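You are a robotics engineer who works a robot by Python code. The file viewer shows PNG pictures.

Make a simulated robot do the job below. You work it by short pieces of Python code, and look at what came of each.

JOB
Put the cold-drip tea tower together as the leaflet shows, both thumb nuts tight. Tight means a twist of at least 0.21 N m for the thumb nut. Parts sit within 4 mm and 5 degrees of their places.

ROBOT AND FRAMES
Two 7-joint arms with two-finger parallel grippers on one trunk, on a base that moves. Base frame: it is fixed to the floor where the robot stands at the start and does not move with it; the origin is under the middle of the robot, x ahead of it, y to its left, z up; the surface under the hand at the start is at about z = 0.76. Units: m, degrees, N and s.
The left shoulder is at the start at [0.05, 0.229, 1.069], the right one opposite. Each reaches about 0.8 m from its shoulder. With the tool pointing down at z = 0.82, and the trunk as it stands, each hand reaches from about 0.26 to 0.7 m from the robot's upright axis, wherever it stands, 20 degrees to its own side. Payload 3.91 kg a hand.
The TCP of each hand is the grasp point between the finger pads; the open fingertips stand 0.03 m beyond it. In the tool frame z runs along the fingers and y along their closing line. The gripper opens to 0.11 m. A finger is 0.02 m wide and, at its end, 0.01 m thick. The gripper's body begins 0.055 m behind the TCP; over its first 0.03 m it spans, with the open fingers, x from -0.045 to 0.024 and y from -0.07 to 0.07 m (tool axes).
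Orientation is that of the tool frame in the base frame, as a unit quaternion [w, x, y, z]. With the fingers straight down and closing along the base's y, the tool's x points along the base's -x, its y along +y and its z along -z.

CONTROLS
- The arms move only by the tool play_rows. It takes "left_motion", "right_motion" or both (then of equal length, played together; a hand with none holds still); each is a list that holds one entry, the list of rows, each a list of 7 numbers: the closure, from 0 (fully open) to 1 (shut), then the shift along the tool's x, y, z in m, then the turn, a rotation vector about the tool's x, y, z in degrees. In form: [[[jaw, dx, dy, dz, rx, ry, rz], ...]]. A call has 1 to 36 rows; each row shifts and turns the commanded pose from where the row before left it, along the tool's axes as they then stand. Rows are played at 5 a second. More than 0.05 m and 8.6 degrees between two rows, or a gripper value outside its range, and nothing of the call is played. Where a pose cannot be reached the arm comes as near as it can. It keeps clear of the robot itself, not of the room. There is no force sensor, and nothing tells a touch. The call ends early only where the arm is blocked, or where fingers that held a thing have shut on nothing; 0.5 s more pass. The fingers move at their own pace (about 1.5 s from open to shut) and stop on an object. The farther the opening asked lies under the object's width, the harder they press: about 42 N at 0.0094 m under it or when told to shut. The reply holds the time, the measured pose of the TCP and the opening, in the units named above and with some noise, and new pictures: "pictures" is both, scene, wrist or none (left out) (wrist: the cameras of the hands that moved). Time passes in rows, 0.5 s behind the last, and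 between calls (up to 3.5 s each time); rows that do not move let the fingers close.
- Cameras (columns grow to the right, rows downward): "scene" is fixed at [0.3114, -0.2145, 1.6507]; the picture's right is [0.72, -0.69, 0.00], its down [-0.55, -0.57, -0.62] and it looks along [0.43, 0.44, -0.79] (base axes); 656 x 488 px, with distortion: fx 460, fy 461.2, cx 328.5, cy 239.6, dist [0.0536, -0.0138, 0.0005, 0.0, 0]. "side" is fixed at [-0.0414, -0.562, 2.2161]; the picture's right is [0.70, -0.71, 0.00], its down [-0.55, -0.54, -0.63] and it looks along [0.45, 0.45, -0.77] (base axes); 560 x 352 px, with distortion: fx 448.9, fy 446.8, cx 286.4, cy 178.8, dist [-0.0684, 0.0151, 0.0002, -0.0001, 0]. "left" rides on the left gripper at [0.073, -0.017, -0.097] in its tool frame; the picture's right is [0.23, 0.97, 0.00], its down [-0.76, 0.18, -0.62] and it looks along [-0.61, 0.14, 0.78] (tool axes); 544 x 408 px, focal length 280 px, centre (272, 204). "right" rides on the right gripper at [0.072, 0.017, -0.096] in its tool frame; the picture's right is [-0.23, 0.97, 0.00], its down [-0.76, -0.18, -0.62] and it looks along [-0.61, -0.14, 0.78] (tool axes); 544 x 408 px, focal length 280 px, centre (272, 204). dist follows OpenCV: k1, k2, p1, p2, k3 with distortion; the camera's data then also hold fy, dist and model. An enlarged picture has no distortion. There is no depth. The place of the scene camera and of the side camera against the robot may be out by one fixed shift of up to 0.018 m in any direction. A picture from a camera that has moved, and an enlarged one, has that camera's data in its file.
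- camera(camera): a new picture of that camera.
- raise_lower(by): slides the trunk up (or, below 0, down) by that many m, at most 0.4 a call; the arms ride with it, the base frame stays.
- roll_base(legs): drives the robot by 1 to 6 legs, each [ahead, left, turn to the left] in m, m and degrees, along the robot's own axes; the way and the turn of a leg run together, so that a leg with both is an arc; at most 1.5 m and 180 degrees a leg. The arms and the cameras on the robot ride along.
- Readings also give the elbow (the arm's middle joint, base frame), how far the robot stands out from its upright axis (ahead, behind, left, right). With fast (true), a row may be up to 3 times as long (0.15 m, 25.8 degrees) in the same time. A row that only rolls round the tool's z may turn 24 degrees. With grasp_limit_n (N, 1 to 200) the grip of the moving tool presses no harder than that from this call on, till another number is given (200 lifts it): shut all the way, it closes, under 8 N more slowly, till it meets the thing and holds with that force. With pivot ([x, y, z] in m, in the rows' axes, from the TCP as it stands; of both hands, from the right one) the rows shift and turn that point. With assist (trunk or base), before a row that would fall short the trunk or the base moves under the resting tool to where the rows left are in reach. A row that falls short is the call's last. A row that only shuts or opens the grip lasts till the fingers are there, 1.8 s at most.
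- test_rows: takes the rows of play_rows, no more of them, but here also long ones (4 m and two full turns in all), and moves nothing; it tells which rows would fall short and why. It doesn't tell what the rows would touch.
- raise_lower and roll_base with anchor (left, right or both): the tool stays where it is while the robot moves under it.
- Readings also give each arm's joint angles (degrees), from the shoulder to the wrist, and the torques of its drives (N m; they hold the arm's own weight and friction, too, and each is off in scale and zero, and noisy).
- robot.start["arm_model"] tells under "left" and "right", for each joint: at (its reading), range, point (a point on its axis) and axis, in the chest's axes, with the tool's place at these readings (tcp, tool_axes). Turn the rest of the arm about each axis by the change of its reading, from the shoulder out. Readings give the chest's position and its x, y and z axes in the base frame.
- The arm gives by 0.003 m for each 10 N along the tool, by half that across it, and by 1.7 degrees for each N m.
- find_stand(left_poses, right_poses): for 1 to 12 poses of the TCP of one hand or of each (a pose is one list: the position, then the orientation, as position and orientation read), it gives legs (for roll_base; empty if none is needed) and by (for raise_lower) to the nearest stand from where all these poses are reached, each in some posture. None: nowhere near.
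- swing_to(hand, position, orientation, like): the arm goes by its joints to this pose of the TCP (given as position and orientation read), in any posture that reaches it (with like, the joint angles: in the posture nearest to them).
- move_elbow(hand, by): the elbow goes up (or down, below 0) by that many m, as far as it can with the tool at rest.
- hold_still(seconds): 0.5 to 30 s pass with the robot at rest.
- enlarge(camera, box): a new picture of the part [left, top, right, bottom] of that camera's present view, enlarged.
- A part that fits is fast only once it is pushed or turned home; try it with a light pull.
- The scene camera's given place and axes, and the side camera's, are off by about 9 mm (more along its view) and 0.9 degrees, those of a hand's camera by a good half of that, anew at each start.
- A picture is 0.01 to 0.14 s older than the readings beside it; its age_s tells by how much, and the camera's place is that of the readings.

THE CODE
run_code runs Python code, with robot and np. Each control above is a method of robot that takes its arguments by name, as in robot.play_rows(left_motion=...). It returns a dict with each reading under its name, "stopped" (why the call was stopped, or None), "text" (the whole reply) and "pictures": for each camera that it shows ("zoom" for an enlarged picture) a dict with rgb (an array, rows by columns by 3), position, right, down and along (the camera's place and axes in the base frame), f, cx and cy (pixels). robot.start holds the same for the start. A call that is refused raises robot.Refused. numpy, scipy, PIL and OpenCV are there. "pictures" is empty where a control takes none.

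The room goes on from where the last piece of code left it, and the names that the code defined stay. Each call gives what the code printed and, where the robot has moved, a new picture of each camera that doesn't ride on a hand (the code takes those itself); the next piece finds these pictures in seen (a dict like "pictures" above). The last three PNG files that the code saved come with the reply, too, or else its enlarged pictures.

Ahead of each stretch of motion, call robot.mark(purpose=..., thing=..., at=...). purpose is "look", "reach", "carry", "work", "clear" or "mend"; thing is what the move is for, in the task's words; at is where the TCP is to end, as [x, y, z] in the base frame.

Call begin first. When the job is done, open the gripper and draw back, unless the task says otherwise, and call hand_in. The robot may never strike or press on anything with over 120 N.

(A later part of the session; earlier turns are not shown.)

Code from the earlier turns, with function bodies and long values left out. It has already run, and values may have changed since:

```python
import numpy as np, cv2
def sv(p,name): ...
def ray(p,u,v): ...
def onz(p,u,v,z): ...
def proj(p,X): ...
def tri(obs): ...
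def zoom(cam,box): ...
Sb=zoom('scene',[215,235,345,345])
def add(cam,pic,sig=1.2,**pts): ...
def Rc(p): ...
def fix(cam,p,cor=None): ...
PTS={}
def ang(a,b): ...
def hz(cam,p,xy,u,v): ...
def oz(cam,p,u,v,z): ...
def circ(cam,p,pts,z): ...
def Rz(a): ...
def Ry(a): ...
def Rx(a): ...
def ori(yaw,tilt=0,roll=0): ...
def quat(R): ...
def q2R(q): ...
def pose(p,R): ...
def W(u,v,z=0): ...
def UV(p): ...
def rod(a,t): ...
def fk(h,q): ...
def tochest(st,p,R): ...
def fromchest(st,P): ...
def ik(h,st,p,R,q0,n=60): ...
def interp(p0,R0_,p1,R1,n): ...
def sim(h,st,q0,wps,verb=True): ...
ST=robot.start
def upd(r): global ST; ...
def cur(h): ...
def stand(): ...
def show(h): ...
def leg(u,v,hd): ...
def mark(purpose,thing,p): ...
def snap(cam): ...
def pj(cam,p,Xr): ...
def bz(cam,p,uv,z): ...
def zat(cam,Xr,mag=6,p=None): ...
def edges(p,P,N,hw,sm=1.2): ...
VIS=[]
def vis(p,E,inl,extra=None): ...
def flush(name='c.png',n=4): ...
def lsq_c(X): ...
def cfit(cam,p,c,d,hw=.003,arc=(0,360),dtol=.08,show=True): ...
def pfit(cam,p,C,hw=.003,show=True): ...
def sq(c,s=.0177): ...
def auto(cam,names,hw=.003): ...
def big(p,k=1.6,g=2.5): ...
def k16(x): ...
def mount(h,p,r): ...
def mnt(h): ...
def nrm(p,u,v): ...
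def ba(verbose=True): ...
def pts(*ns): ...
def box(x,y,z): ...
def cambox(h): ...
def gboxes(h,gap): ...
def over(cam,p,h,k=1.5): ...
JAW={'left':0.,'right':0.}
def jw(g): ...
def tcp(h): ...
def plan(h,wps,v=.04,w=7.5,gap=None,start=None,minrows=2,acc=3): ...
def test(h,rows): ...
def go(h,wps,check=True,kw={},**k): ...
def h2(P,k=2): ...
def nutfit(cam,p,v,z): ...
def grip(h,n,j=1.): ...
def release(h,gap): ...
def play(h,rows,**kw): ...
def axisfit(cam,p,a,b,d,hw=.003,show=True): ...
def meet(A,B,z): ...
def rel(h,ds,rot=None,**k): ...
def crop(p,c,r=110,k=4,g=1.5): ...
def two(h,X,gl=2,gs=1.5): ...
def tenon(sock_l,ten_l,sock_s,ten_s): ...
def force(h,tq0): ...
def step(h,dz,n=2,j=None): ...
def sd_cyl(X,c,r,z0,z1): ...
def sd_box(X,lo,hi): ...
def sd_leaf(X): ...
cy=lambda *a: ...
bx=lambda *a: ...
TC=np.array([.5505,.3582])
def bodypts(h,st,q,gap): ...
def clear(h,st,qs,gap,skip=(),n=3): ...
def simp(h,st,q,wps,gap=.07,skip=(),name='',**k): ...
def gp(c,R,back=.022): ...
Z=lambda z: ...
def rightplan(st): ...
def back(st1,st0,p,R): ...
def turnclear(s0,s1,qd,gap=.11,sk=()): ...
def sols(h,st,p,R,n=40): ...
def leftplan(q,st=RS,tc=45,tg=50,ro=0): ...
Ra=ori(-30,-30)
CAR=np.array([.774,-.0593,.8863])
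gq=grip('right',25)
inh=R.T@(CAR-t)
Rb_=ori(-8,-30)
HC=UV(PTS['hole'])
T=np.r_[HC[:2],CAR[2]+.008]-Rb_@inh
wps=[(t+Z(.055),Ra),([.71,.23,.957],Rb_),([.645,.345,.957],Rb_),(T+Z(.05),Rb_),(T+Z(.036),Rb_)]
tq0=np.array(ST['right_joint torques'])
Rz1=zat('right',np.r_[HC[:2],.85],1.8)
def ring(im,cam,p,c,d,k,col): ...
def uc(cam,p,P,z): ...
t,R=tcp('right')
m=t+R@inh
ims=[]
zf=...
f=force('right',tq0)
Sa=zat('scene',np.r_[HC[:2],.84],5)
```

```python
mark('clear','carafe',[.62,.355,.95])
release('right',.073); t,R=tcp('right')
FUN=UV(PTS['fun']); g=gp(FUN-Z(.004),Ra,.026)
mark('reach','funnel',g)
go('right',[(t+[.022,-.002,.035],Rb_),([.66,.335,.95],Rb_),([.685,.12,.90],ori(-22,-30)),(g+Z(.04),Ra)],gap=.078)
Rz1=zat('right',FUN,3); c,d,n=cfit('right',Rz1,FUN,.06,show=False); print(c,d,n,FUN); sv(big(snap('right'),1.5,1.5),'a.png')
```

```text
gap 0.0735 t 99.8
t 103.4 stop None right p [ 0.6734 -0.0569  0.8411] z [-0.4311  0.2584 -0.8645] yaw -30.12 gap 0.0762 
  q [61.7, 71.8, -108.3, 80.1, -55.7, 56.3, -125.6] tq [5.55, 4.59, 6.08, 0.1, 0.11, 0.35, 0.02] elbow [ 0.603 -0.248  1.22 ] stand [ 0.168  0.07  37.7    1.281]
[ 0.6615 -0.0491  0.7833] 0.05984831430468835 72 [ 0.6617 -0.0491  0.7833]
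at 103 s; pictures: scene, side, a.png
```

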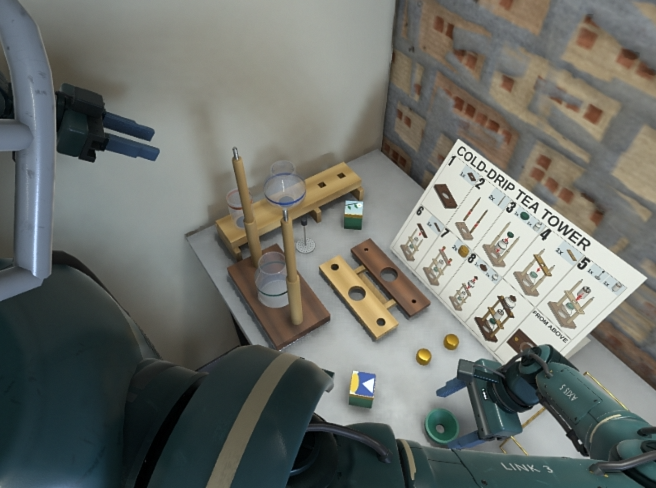

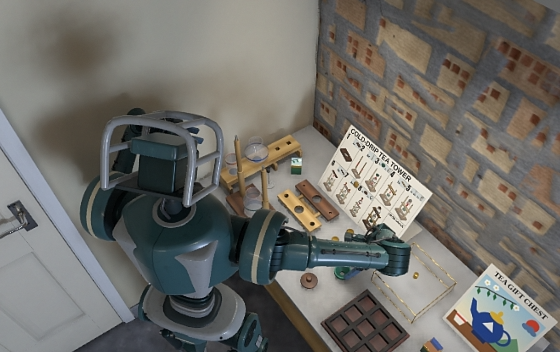

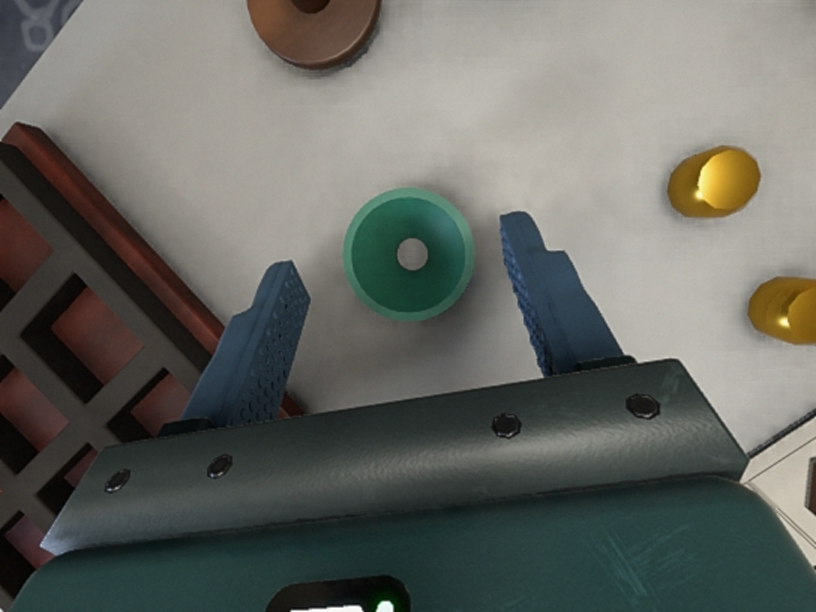

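```python
add('right',Rz1,sig=.5,fun=pj('right',Rz1,c))
Sa=zat('scene',np.r_[HC[:2],.88],6); MO,d,n=cfit('scene',Sa,np.r_[HC[:2],.8965],.057,hw=.0015,dtol=.03); print('mouth',MO,d,n)
go('right',[(g,Ra)],v=.02)
gq=grip('right',20); assert .056<gq<.063
t,R=tcp('right'); Rz1=zat('right',FUN,2.5); c,d,n=cfit('right',Rz1,FUN,.06); inh=R.T@(c-t); print(inh,d,n)
T=np.r_[HC[:2],.9085]-Rb_@inh; mark('carry','funnel',T)
go('right',[(t+Z(.05),Ra),([.685,.15,.93],ori(-18,-30)),([.655,.335,.963],Rb_),(T+Z(.031),Rb_),(T+Z(.017),Rb_)]); tq0=np.array(ST['right_joint torques'])
t,R=tcp('right'); m=t+R@inh; Sa=zat('scene',np.r_[HC[:2],.90],6); print(m,cfit('scene',Sa,m,.06,dtol=.03)); Rz1=zat('right',m,1.8); print(cfit('right',Rz1,m,.06,dtol=.03)); flush(); sv(big(Sa,1.4,1.3),'a.png')
```

```text
mouth [0.5503 0.357  0.8965] 0.057910315396513416 67
t 104.9 stop None right p [ 0.672  -0.0562  0.8019] z [-0.4371  0.247  -0.8649] yaw -29.78 gap 0.0762 
  q [56.2, 66.2, -107.6, 72.5, -52.4, 54.0, -129.9] tq [5.99, 5.73, 5.16, 0.37, 0.09, 0.18, 0.04] elbow [ 0.607 -0.229  1.197] stand [ 0.168  0.07  37.7    1.281]
gap 0.0591 t 106.3
[ 0.002  -0.0007  0.0227] 0.06013942737169722 69
t 110.3 stop None right p [0.5652 0.3584 0.9416] z [-0.4955  0.0696 -0.8658] yaw -8.19 gap 0.0591 
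  q [76.5, 12.2, -101.7, 56.8, -61.8, 72.3, -97.7] tq [11.5, -0.96, 7.26, 0.48, 0.25, -0.07, 0.0] elbow [0.614 0.066 1.208] stand [ 0.168  0.07  37.7    1.282]
[0.5524 0.3593 0.9232] (array([0.5523, 0.3608, 0.9232]), np.float64(0.059917189764853926), 55)
(array([0.5526, 0.3593, 0.9232]), np.float64(0.06012138602319032), 71)
at 110 s; pictures: scene, side, c.png, a.png
```

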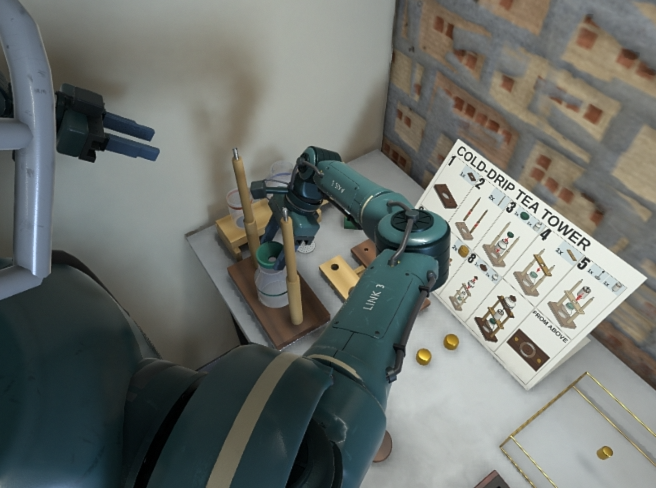

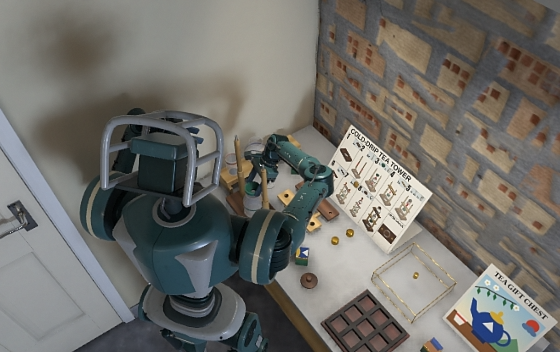

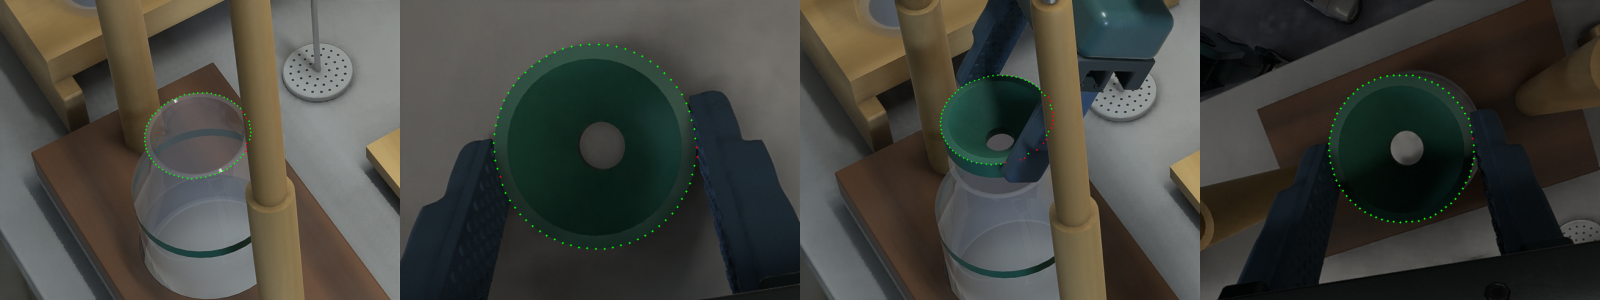

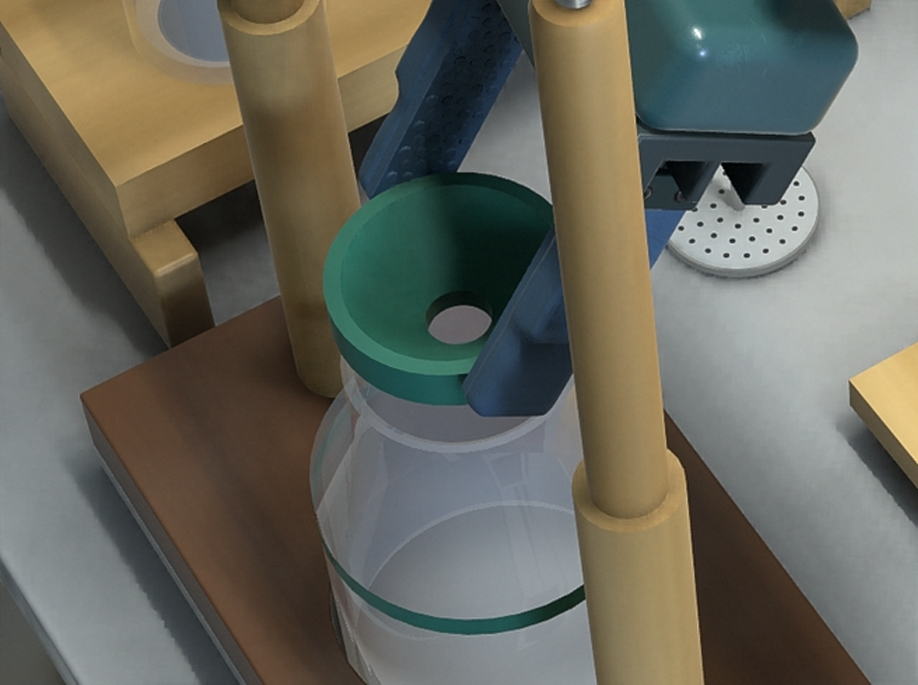

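```python
rel('right',[[-.0016,-.0013,-.004],[-.0016,-.0013,-.0185]],v=.006); print(force('right',tq0))
t,R=tcp('right'); m=t+R@inh; Sa=zat('scene',np.r_[HC[:2],.90],6); print(m,cfit('scene',Sa,m,.06,dtol=.03,show=False)); sv(big(Sa,1.4,1.3),'a.png')
```

```text
t 111.7 stop None right p [0.5638 0.3567 0.9249] z [-0.4955  0.0696 -0.8658] yaw -8.19 gap 0.0591 
  q [74.7, 11.5, -101.9, 55.1, -62.4, 71.3, -99.0] tq [10.38, -0.83, 6.9, 0.03, 0.21, -0.15, -0.02] elbow [0.608 0.068 1.194] stand [ 0.168  0.07  37.7    1.282]
[-0.1  0.3 -1.7]
[0.5515 0.3578 0.9062] (array([0.551 , 0.3595, 0.9062]), np.float64(0.05998256781318047), 58)
at 112 s; pictures: scene, side, a.png
```

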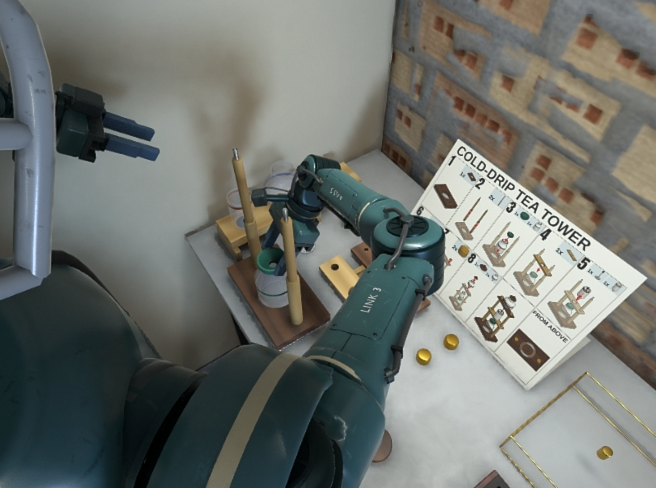

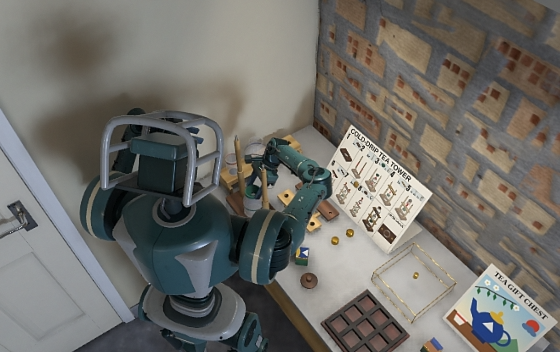

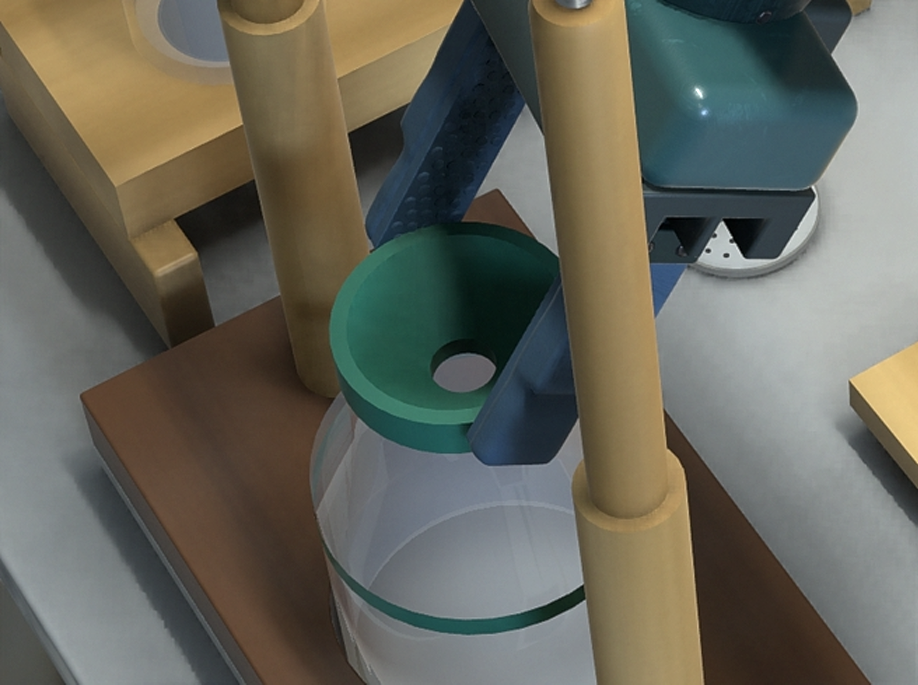

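```python
mark('clear','funnel',[.62,.355,.96])
release('right',.074); t,R=tcp('right')
HL,HR=UV(PTS['shL']),UV(PTS['shR']); ya=np.degrees(np.arctan2(-(HL-HR)[0],(HL-HR)[1])); print(ya)
Rp=ori(-90+ya,-50); g=gp(HR-Z(.0055),Rp,.0175)
mark('reach','light shelf',g)
go('right',[(t+[.025,-.002,.028],Rb_),([.67,.33,.95],ori(-22,-33)),([.70,.22,.89],ori(-65,-44)),(g+Z(.04),Rp)],gap=.076)
sv(big(snap('right'),1.5,1.5),'a.png'); auto('right',['shR','shC'],.002)
Sa=zat('scene',np.r_[HC[:2],.90],6); print(cfit('scene',Sa,np.r_[HC[:2],.9078],.06,dtol=.03)); flush()
```

```text
gap 0.0741 t 112.3
0.6352872688053653
t 115.7 stop None right p [0.6963 0.1606 0.8318] z [-0.0029  0.7642 -0.645 ] yaw -89.64 gap 0.0771 
  q [42.2, 56.6, -84.9, 81.8, -40.4, 15.9, -86.7] tq [6.97, 5.26, 6.96, 2.98, 0.03, -0.09, -0.03] elbow [ 0.601 -0.198  1.146] stand [ 0.168  0.07  37.7    1.282]
right shR [-1.3 -1.3] [np.float64(0.019122207818457013), 72]
right shC [-1.2 -1.7] [np.float64(0.038726404632894264), 72]
(array([0.5507, 0.3583, 0.9078]), np.float64(0.06005041646419093), 64)
at 116 s; pictures: scene, side, a.png, c.png
```

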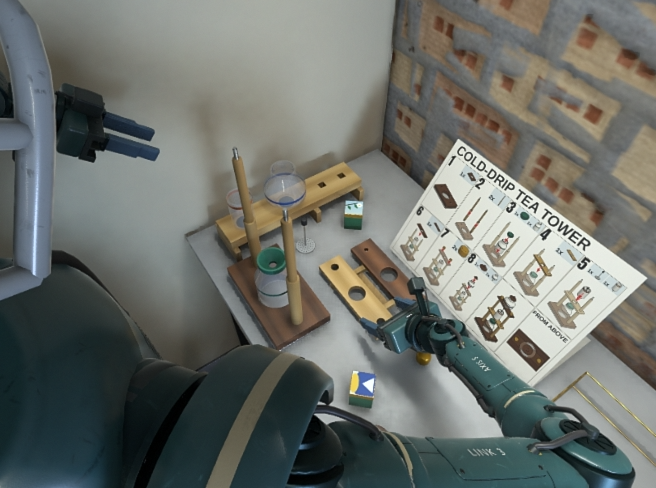

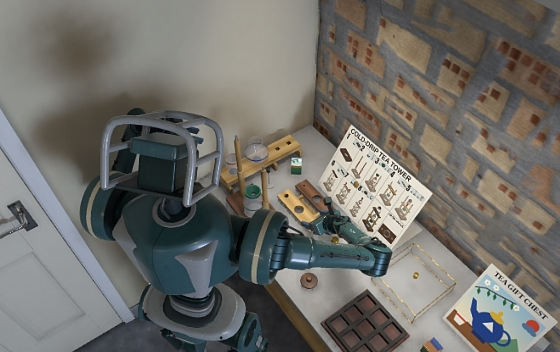

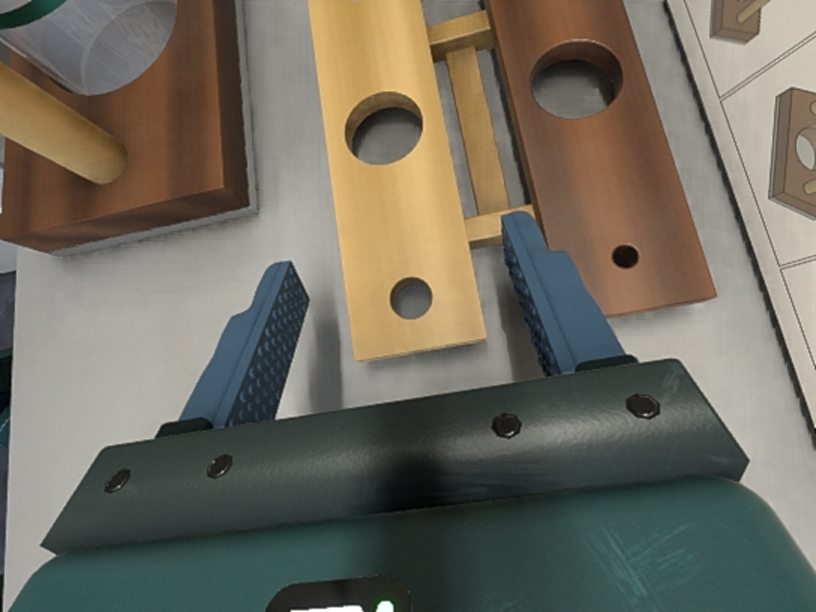

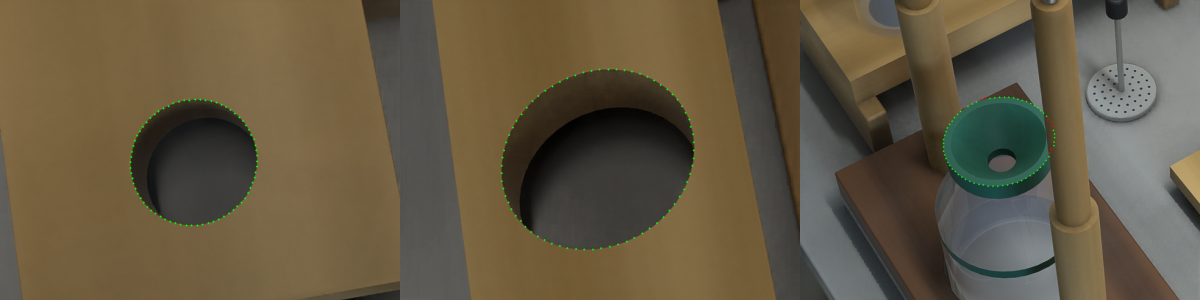

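```python
auto('right',['tpR','tpC'],.002); VIS.clear(); ba(False); pts('shL','shR','tL','tR','tpL','tpR')
HL,HR=UV(PTS['shL']),UV(PTS['shR']); g=gp(HR-Z(.0055)+[-.0005,0,0],Rp,.0175)
go('right',[(g,Rp)],v=.02)
gq=grip('right',200); assert .053<gq<.06
t,R=tcp('right')
def holes(hs,dias,cam='right',mag=3,hw=.0015):
    out=[]
    for x,d in zip(hs,dias):
        p=zat(cam,x,mag if d>.03 else max(mag,4.5)); c,dd,n=cfit(cam,p,x,d,hw=hw,dtol=.06); print(cam,c,round(dd,4),n,'diff',((c-x)*1000)[:2].round(1)); out.append(c)
    return out
hr,hc=holes([HR,(HL+HR)/2],[.019,.0388]); IH=np.array([R.T@(x-t) for x in(hr,hc,2*hc-hr)]); print(IH)
mark('carry','light shelf',gp([.55,.273,.952],Rp,.0175))
rel('right',[[0,0,.04]],v=.02)
t,R=tcp('right'); X=t+IH@R.T; holes(X[:2],[.019,.0388]); holes(X[1:],[.0388,.019],'scene',6); flush(n=6)
```

```text
right tpR [-1.7 -1.2] [np.float64(0.00976563407825428), 66]
right tpC [-1.2 -1.3] [np.float64(0.039612262421169775), 59]
shL [0.6939 0.3445 0.7855]; shR [0.6956 0.1745 0.7853]; tL [0.55   0.4431 1.1295]; tR [0.5498 0.2722 1.1295]; tpL [0.784  0.3453 0.7854]; tpR [0.7856 0.1754 0.7853]
t 117.0 stop None right p [0.6951 0.1625 0.7921] z [-0.0125  0.7649 -0.6441] yaw -89.33 gap 0.0771 
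  q [34.4, 50.5, -77.1, 72.3, -37.7, 19.8, -95.2] tq [6.75, 5.31, 6.91, 3.61, 0.14, -0.17, -0.03] elbow [ 0.586 -0.184  1.111] stand [ 0.168  0.07  37.7    1.282]
gap 0.0574 t 118.2
right [0.693  0.1745 0.7853] 0.0192 72 diff [-2.7  0. ]
right [0.6925 0.2595 0.7854] 0.0389 72 diff [-2.3 -0. ]
[[ 0.0033 -0.0011  0.014 ]
 [ 0.058  -0.0007  0.079 ]
 [ 0.1126 -0.0004  0.1441]]
t 119.6 stop None right p [0.6957 0.1612 0.8317] z [-0.0136  0.764  -0.6451] yaw -89.3 gap 0.0574 
  q [41.5, 56.2, -83.9, 81.4, -41.3, 16.6, -85.9] tq [7.05, 4.67, 7.8, 2.95, 0.15, -0.24, -0.03] elbow [ 0.6   -0.193  1.145] stand [ 0.168  0.07  37.7    1.282]
right [0.6945 0.1759 0.8252] 0.0193 72 diff [0.5 1.4]
right [0.694  0.2612 0.8252] 0.039 72 diff [0.6 1.8]
scene [0.6953 0.2602 0.8252] 0.0389 72 diff [1.9 0.8]
scene [0.6949 0.3453 0.8251] 0.0191 72 diff [2.  0.9]
at 120 s; pictures: scene, side
```

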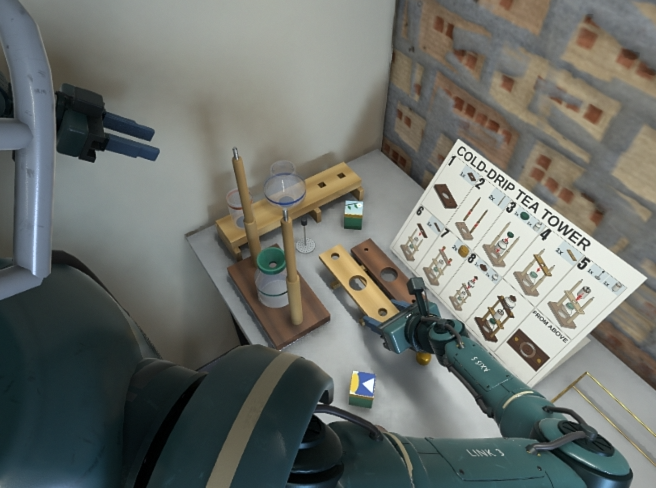

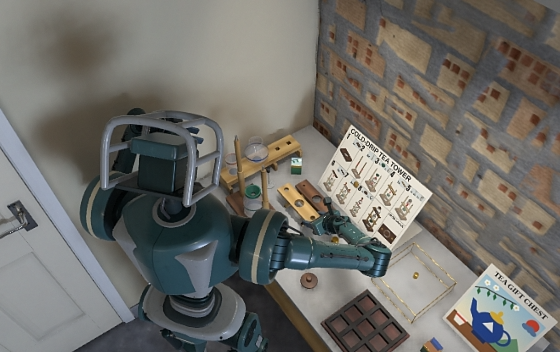

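```python
IH[:,1]=0
TLp,TRp=UV(PTS['tL']),UV(PTS['tR']); Rq=ori(-90.1,-50)
T=np.r_[(TLp+TRp)[:2]/2,1.1495]-Rq@IH[1]
t,R=tcp('right'); wps=[([.685,.19,1.02],Rq),([.65,.235,1.16],Rq),(T+[.03,0,.025],Rq),(T+Z(.018),Rq),(T,Rq)]
simp('right',stand(),np.array(ST['right_joint angles']),wps,.058,['shelf','top','cup1','globe1','car0'])
go('right',wps,v=.035); tq0=np.array(ST['right_joint torques'])
def look3():
    t,R=tcp('right'); X=t+IH@R.T
    a=zat('right',X[0],5); b=zat('scene',X[2],6); c=zat('left',TLp+[0,-.01,.005],4); d=zat('left',TRp+[0,0,.005],4)
    sv(np.vstack([np.hstack([a['rgb'],b['rgb'][40:448,56:600]]),np.hstack([d['rgb'],c['rgb']])]).repeat(1,0),'a.png'); return X,a,b,c,d
X,a,b,c,d=look3(); print(X)
```

```text
n15 err 0.0001 [ 125   50 -130  133 -122   25   52] elb [ 0.63 -0.15  1.39] [(0.018, 'postR', 'finger'), (0.056, 'box2', 'body'), (0.062, 'nutA', 'body')]
t 123.2 stop None right p [0.5477 0.2601 1.1571] z [ 0.0004  0.7637 -0.6455] yaw -89.91 gap 0.0574 
  q [116.0, 54.4, -119.5, 133.4, -118.3, 31.0, 44.5] tq [6.89, -1.79, 8.38, -0.98, -0.48, -0.91, 0.03] elbow [ 0.639 -0.164  1.359] stand [ 0.17   0.071 37.7    1.282]
[[0.5473 0.2729 1.1503]
 [0.5471 0.3579 1.1502]
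 [0.547  0.4429 1.1501]]
at 123 s; pictures: scene, side, a.png
```

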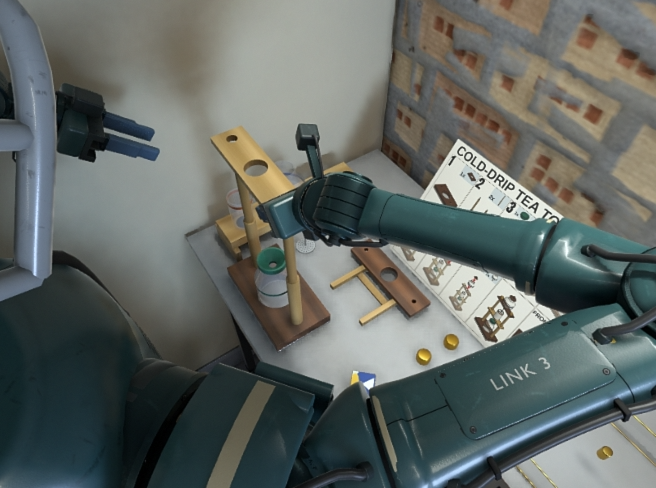

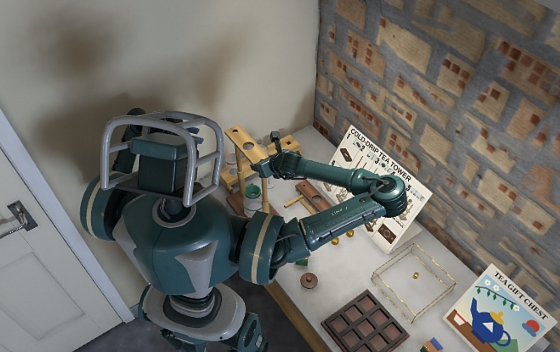

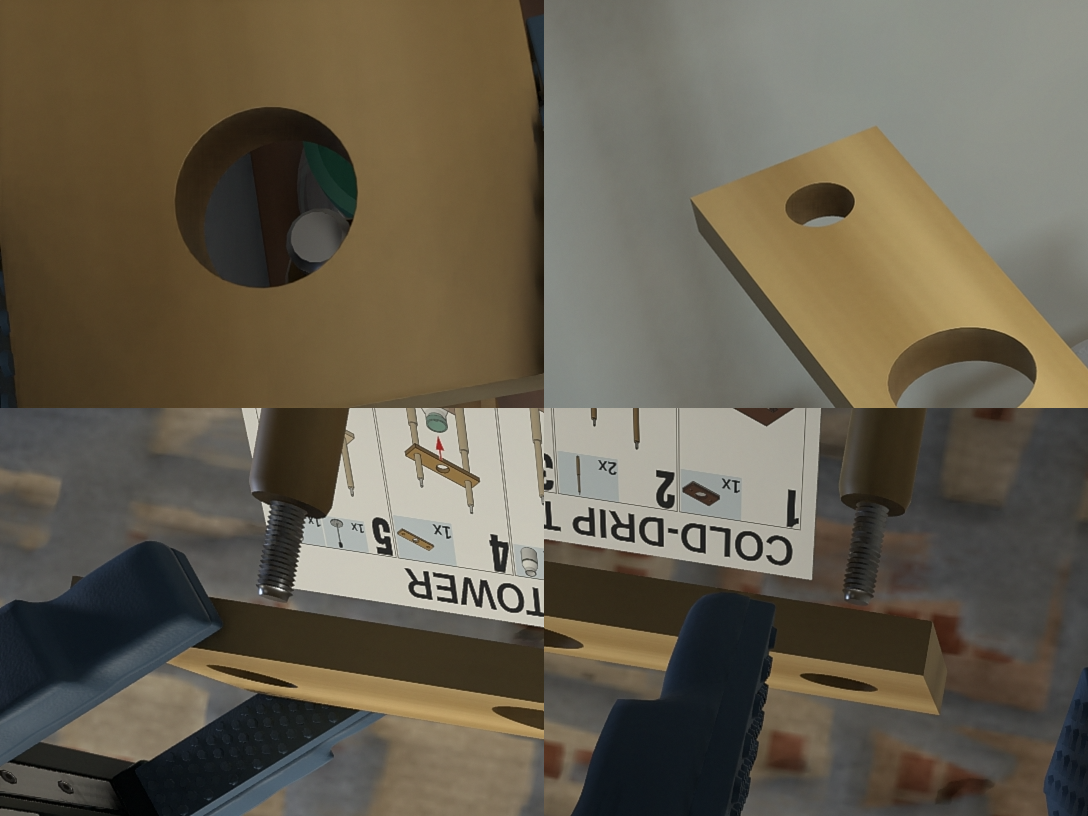

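```python
def far_off(b,c,hole_l,stud_l,Xf,d):
    cs,dd,n=cfit('scene',b,Xf,d,hw=.002,show=False); us=pj('scene',b,cs)
    sh=pj('left',c,TLp)-stud_l
    P,res=tri([(fix('scene',b),*us),(fix('left',c),*(np.array(hole_l)+sh))]); P=UV(P); print('far hole',P,'res',np.round(res,4),'stud shift px',sh.round(1),'off mm',((P-TLp)*1000).round(2)); return P-TLp
def near_off(a,Xn,stud,d):
    ch,dd,n=cfit('right',a,Xn,d,hw=.0015,show=False); s=bz('right',a,stud,TRp[2]); print('near hole',ch,round(dd,4),n,'stud',s,'off mm',((ch-s)*1000).round(2)); return ch-s
of=far_off(b,c,(295,274),(312,191),X[2],.019); on=near_off(a,X[0],(315,235),.019)
P,_=tri([(fix('right',a),*pj('right',a,TRp+on)),(fix('left',d),*(np.array([252,676-408])+pj('left',d,TRp)-[274,595-408]))]); print(UV(P)-TRp)
```

```text
far hole [0.5482 0.4426 1.1503] res [0.0002 0.0002] stud shift px [ 2.4 -2.1] off mm [-1.79 -0.46 20.77]
near hole [0.5468 0.2739 1.1503] 0.0192 72 stud [0.5485 0.2742 1.1295] off mm [-1.76 -0.39 20.74]
[-0.0017 -0.0006  0.0214]
at 123 s; pictures: none, as the robot has not moved
```

```python
rel('right',[[.0018,.0004,-.010],[.0018,.0004,-.027]],v=.008); print(force('right',tq0)); tq0=np.array(ST['right_joint torques'])
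X,a,b,c,d=look3()
```

```text
t 124.8 stop None right p [0.5496 0.2605 1.1289] z [ 0.0004  0.7637 -0.6455] yaw -89.91 gap 0.0574 
  q [109.7, 54.6, -118.9, 132.8, -126.2, 30.7, 47.3] tq [7.04, -2.01, 8.74, -0.47, -0.45, -0.91, 0.01] elbow [ 0.643 -0.161  1.338] stand [ 0.17   0.071 37.7    1.282]
[-0.6 -1.7  1.3]
at 125 s; pictures: scene, side, a.png
```

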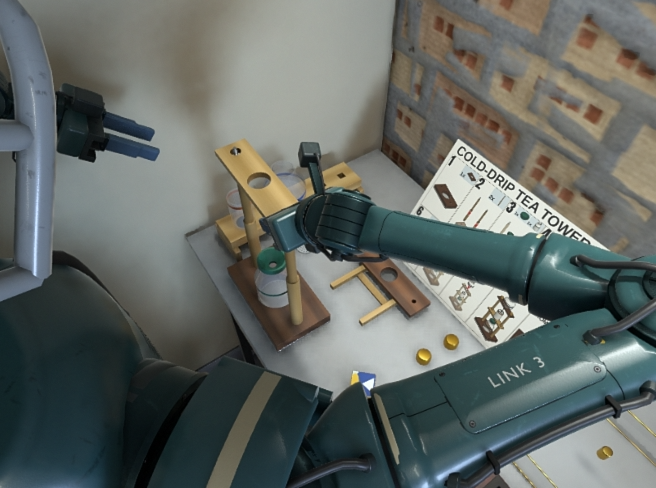

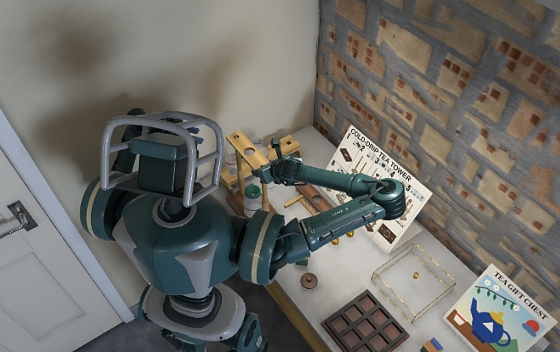

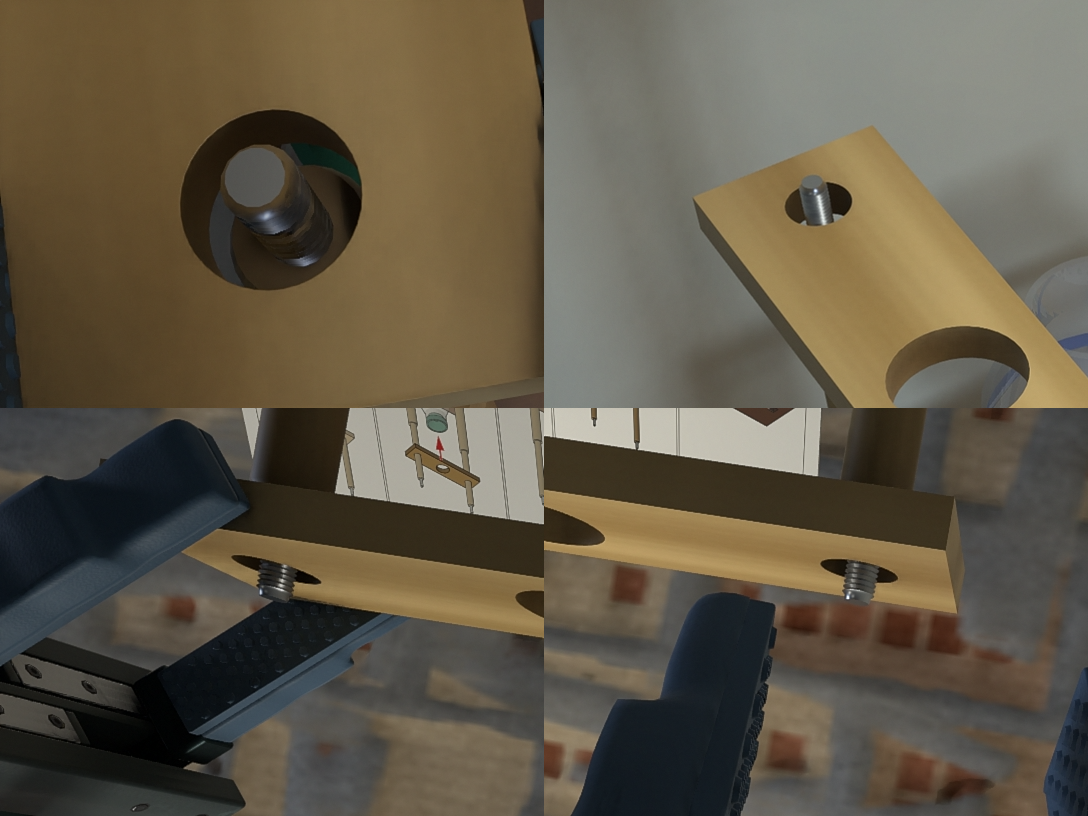

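```python
of=far_off(b,c,(860-544,571-408),(312,191),X[2],.019); on=near_off(a,X[0],(254,177),.019)
o=(of+on)/2; assert np.linalg.norm(of[:2]-o[:2])<.0008 and np.linalg.norm(o[:2])<.0015
rel('right',[[-o[0]*.7,-o[1]*.7,-.003],[-o[0]*.7,-o[1]*.7,-.009]],v=.005); print(force('right',tq0))
X,a,b,c,d=look3()
```

```text
far hole [0.5501 0.4426 1.1223] res [0.0003 0.0003] stud shift px [ 2.7 -1.8] off mm [ 0.16 -0.44 -7.23]
near hole [0.5491 0.2735 1.1224] 0.0192 72 stud [0.5491 0.2739 1.1295] off mm [ 0.03 -0.35 -7.1 ]
t 126.2 stop None right p [0.5491 0.2597 1.119 ] z [-0.001   0.7645 -0.6446] yaw -89.87 gap 0.0574 
  q [108.4, 54.3, -119.5, 132.5, -129.0, 30.3, 48.9] tq [7.07, -1.92, 8.72, -0.32, -0.49, -0.96, 0.03] elbow [ 0.643 -0.158  1.334] stand [ 0.17   0.071 37.7    1.282]
[-0.2 -0.2  0.2]
at 126 s; pictures: scene, side, a.png
```

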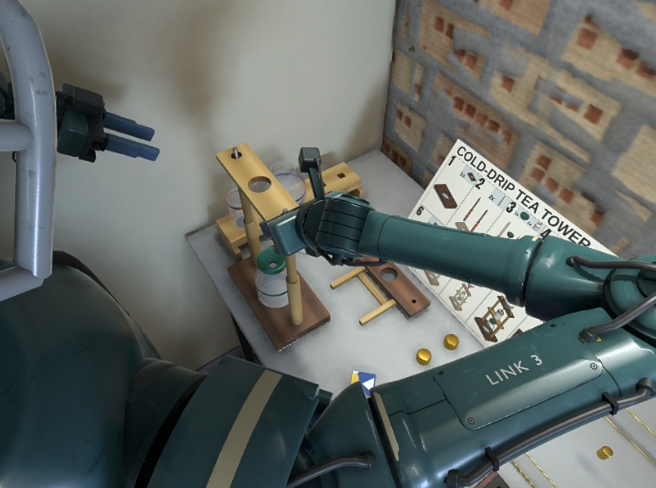

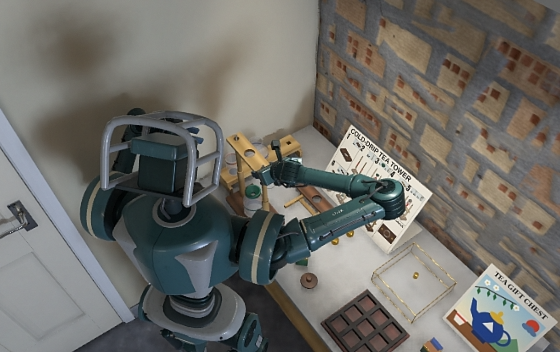

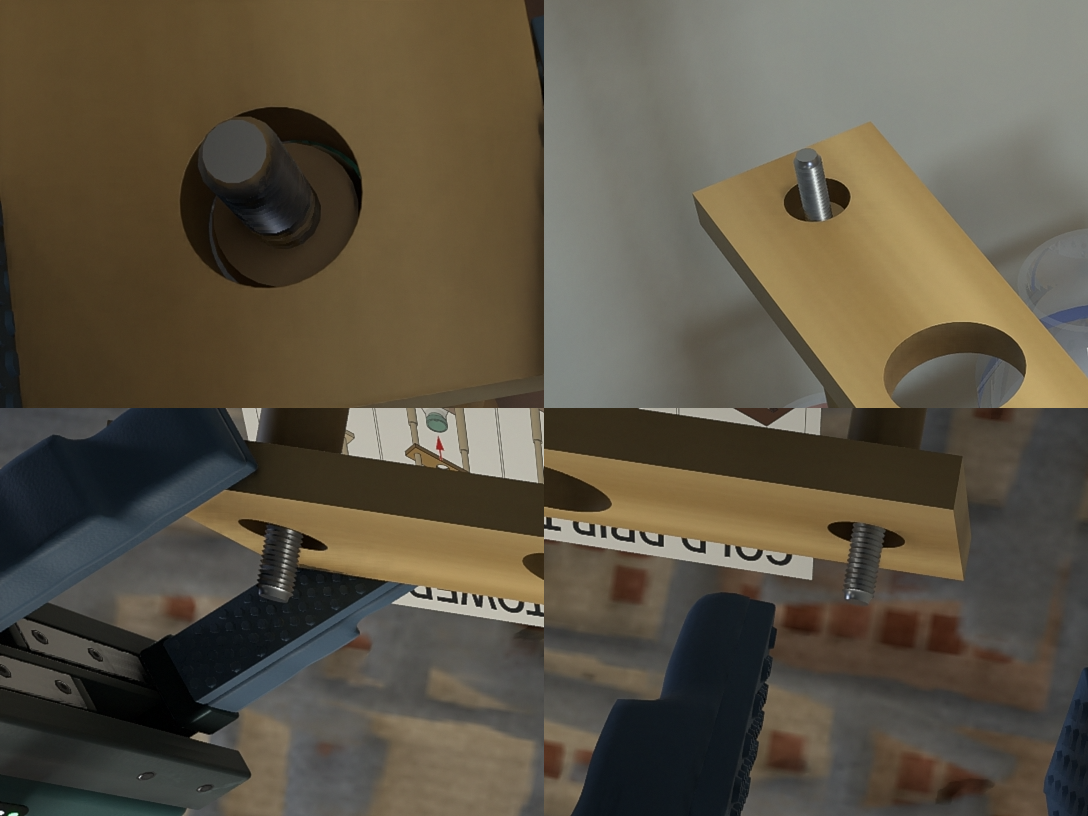

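```python
def grav_free(h,tq_ref): return force(h,tq_ref)
z0=tcp('right')[0][2]
rel('right',[[.0004,.0004,-.08]],v=.016); f=force('right',tq0); dz=tcp('right')[0][2]-(z0-.08); print(f,dz); assert dz<.002
t,R=tcp('right'); X=t+IH@R.T; hs=holes(X[1:2],[.0388]); assert abs(hs[0][1]-X[1][1])<.003
tq0=np.array(ST['right_joint torques'])
rel('right',[[.0003,.0002,.956-X[1][2]-.0005]],v=.016); print(force('right',tq0)); t,R=tcp('right'); X=t+IH@R.T; print(X); VIS.clear()
sv(np.hstack([big(snap('right'),1.2,1.5)[:489],zat('scene',X[1],4)['rgb']]),'a.png')
```

```text
t 128.0 stop None right p [0.5503 0.26   1.0393] z [ 0.0004  0.7637 -0.6455] yaw -89.91 gap 0.0574 
  q [87.4, 53.7, -113.9, 127.4, -148.2, 29.7, 53.0] tq [8.01, 0.35, 8.17, 2.42, -0.36, -0.96, -0.02] elbow [ 0.65  -0.149  1.267] stand [ 0.168  0.071 37.7    1.284]
[ -2.1 -14.6   9. ] -0.00040574495838052727
right [0.5488 0.3591 1.0322] 0.0388 72 diff [-0.6  1. ]
t 130.1 stop None right p [0.5503 0.2604 0.9641] z [ 0.0039  0.7672 -0.6414] yaw -90.01 gap 0.0574 
  q [60.1, 52.8, -96.1, 119.3, -153.7, 29.5, 41.6] tq [7.45, 1.2, 7.97, 4.76, -0.45, -1.08, 0.04] elbow [ 0.633 -0.158  1.179] stand [ 0.169  0.071 37.7    1.283]
[-2.3 -7.9  5.8]
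[[0.5494 0.2736 0.9579]
 [0.5494 0.3586 0.9581]
 [0.5494 0.4436 0.9583]]
at 130 s; pictures: scene, side, a.png
```

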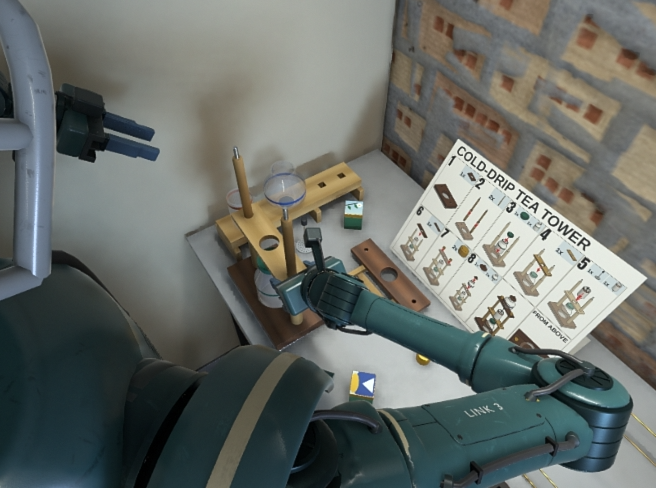

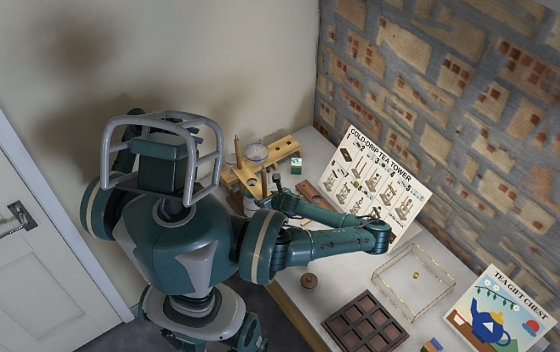

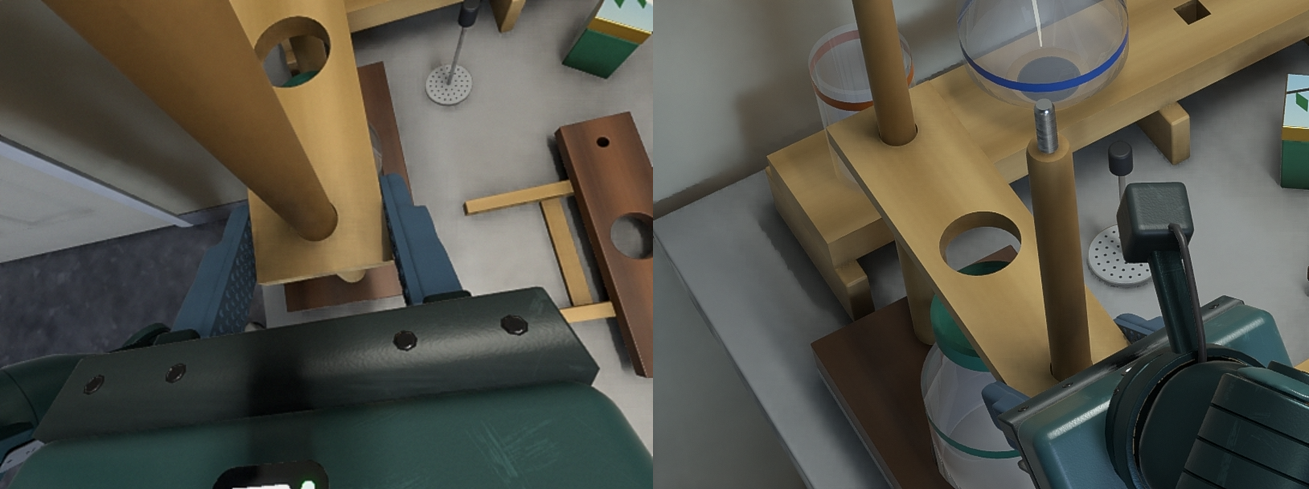

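```python
mark('clear','light shelf',[.55,.21,.985])
release('right',.074); t,R=tcp('right')
KN=UV(PTS['knob']); Rf=ori(-85,-40); gF=gp(KN-Z(.007),Rf,.024)
wr=[(t+[0,-.055,.02],Rq),([.64,.19,.985],Rq),([.69,.30,.96],Rf),(gF+Z(.045),Rf)]
CUP=UV(PTS['cupT']); Rcup=ori(0,55); gC=gp(CUP-Z(.018),Rcup,.012)
wl=[(gC+[-.10,-.005,.11],Rcup),(gC+[-.05,0,.04],Rcup)]
sk=['top','globe1','car0','cup1']
simp('right',stand(),np.array(ST['right_joint angles']),wr,.074,sk); simp('left',stand(),np.array(ST['left_joint angles']),wl,.078,sk)
rr=plan('right',wr); rl=plan('left',wl,gap=.078,minrows=len(rr)); print(len(rr),len(rl),test('right',rr),test('left',rl))
n=len(rr)
for i in range(n): rr[i][0]=float(np.interp(i,[4,n-3],[JAW['right'],jw(.036)]))
assert len(rl)==n
mark('reach','tea cup',gC)
r=upd(robot.play_rows(left_motion=[rl],right_motion=[rr])); JAW.update(left=rl[-1][0],right=rr[-1][0]); show('left'); show('right')
sv(np.hstack([big(snap('left'),1.4,1.3),big(snap('right'),1.4,1.5)]),'a.png')
Sa=zat('scene',np.r_[TC,.957],6); SH,d,n=cfit('scene',Sa,np.r_[TC,.957],.0388,show=False); print(SH,d,n); sv(zat('scene',np.r_[TC,.93],3),'b.png')
```

```text
gap 0.0739 t 130.6
        n14 err 0.0001 [  75   14 -110   52  -62   26  -37] elb [0.61 0.06 1.2 ] [(0.008, 'shelf', 'finger'), (0.022, 'postR', 'cam'), (0.037, 'globe0', 'finger')]
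        n10 err 0.0001 [ 15  15  -9  90  45 -55 -35] elb [0.1 0.4 1. ] [(0.027, 'cup0', 'finger'), (0.029, 'shelf', 'finger'), (0.042, 'wall', 'finger')]
13 13 every row is in reach every row is in reach
t 133.8 stop None left p [0.5136 0.5482 0.9357] z [ 0.819  -0.001  -0.5737] yaw -0.01 gap 0.0777 
  q [15.5, 15.0, -10.0, 89.8, 45.7, -54.4, -34.3] tq [10.1, 1.09, 0.88, 6.07, 0.29, 0.66, 0.05] elbow [0.095 0.407 0.998] stand [ 0.169  0.071 37.7    1.283]
t 133.8 stop None right p [0.6809 0.4347 0.9146] z [-0.0629  0.644  -0.7624] yaw -84.74 gap 0.0362 
  q [72.3, 14.5, -103.5, 51.2, -67.9, 29.0, -35.9] tq [12.04, 0.06, 6.65, 0.56, -0.04, -0.94, 0.01] elbow [0.611 0.049 1.186] stand [ 0.169  0.071 37.7    1.283]
[0.5499 0.3578 0.957 ] 0.03881191440813516 72
at 134 s; pictures: scene, side, a.png, b.png
```

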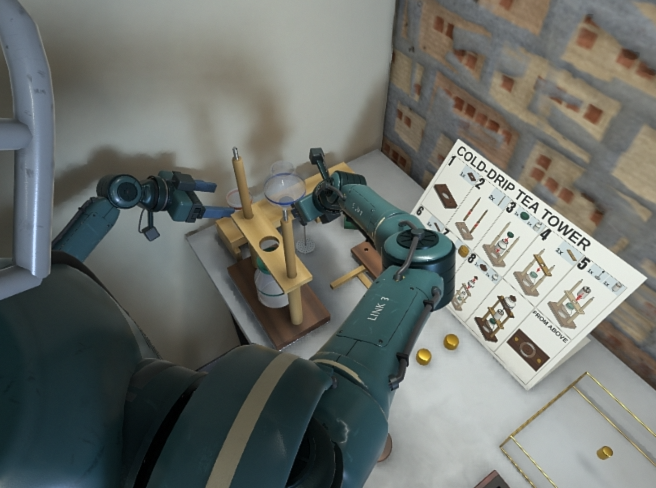

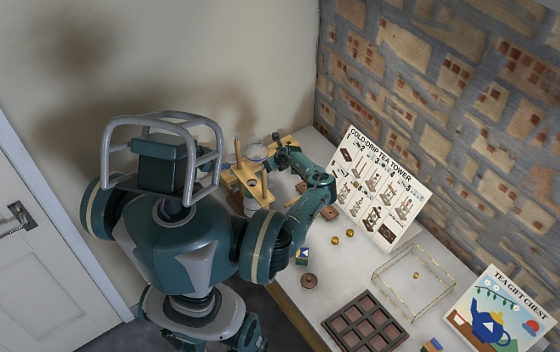

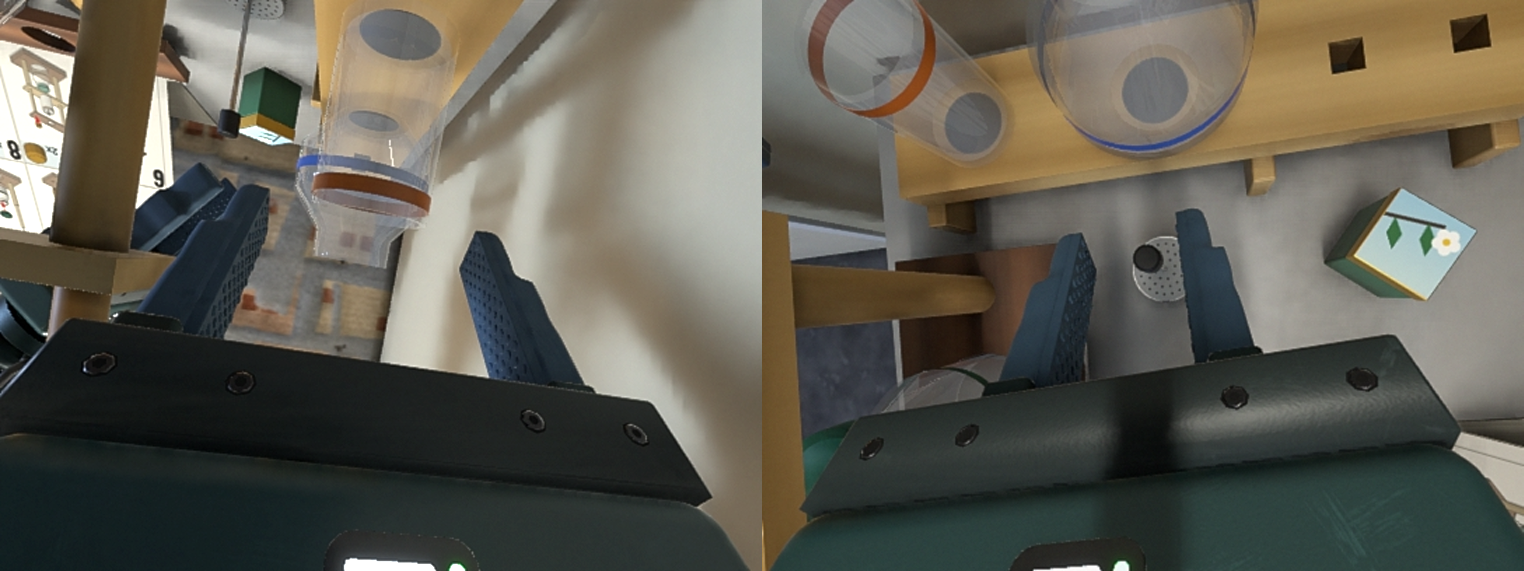

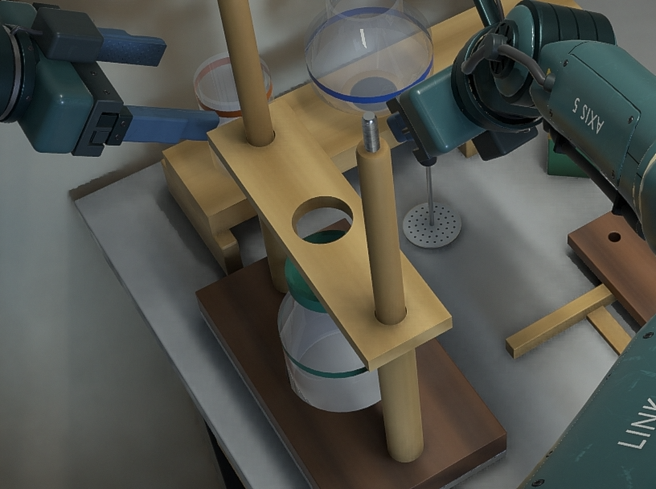

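```python
Lg0=zoom('left',[180,60,340,200])
go('left',[(gC,Rcup)],v=.022)
gq=grip('left',22); assert .052<gq<.06
t,R=tcp('left'); inC=R.T@(CUP-t); inC[1]=0; print(inC)
TCUP=np.array([.5502,.3582,CUP[2]+.9565-.825])-Rcup@inC
mark('carry','tea cup',TCUP)
rel('left',[[0,0,.06]],v=.02)
sv(np.hstack([big(snap('left'),1.4,1.3),big(snap('right'),1.4,1.5)]),'a.png'); sv(big(Lg0,1.8,1.3),'b.png')
```

```text
t 135.4 stop None left p [0.5622 0.5477 0.8959] z [ 0.8205  0.0008 -0.5716] yaw 0.04 gap 0.0777 
  q [22.4, 9.8, -13.3, 73.4, 46.1, -46.5, -40.3] tq [11.56, 0.1, 0.49, 6.36, 0.3, 0.61, 0.06] elbow [0.146 0.404 1.003] stand [ 0.169  0.071 37.7    1.283]
gap 0.0556 t 136.7
[-0.015   0.      0.0021]
t 138.2 stop None left p [0.5615 0.547  0.9568] z [ 0.8196 -0.0011 -0.573 ] yaw -0.01 gap 0.0554 
  q [23.5, 10.5, -11.9, 83.2, 41.6, -55.6, -32.4] tq [12.23, 0.92, 1.21, 6.58, 0.41, 0.82, 0.07] elbow [0.148 0.408 1.01 ] stand [ 0.169  0.071 37.7    1.283]
at 138 s; pictures: scene, side, a.png, b.png
```

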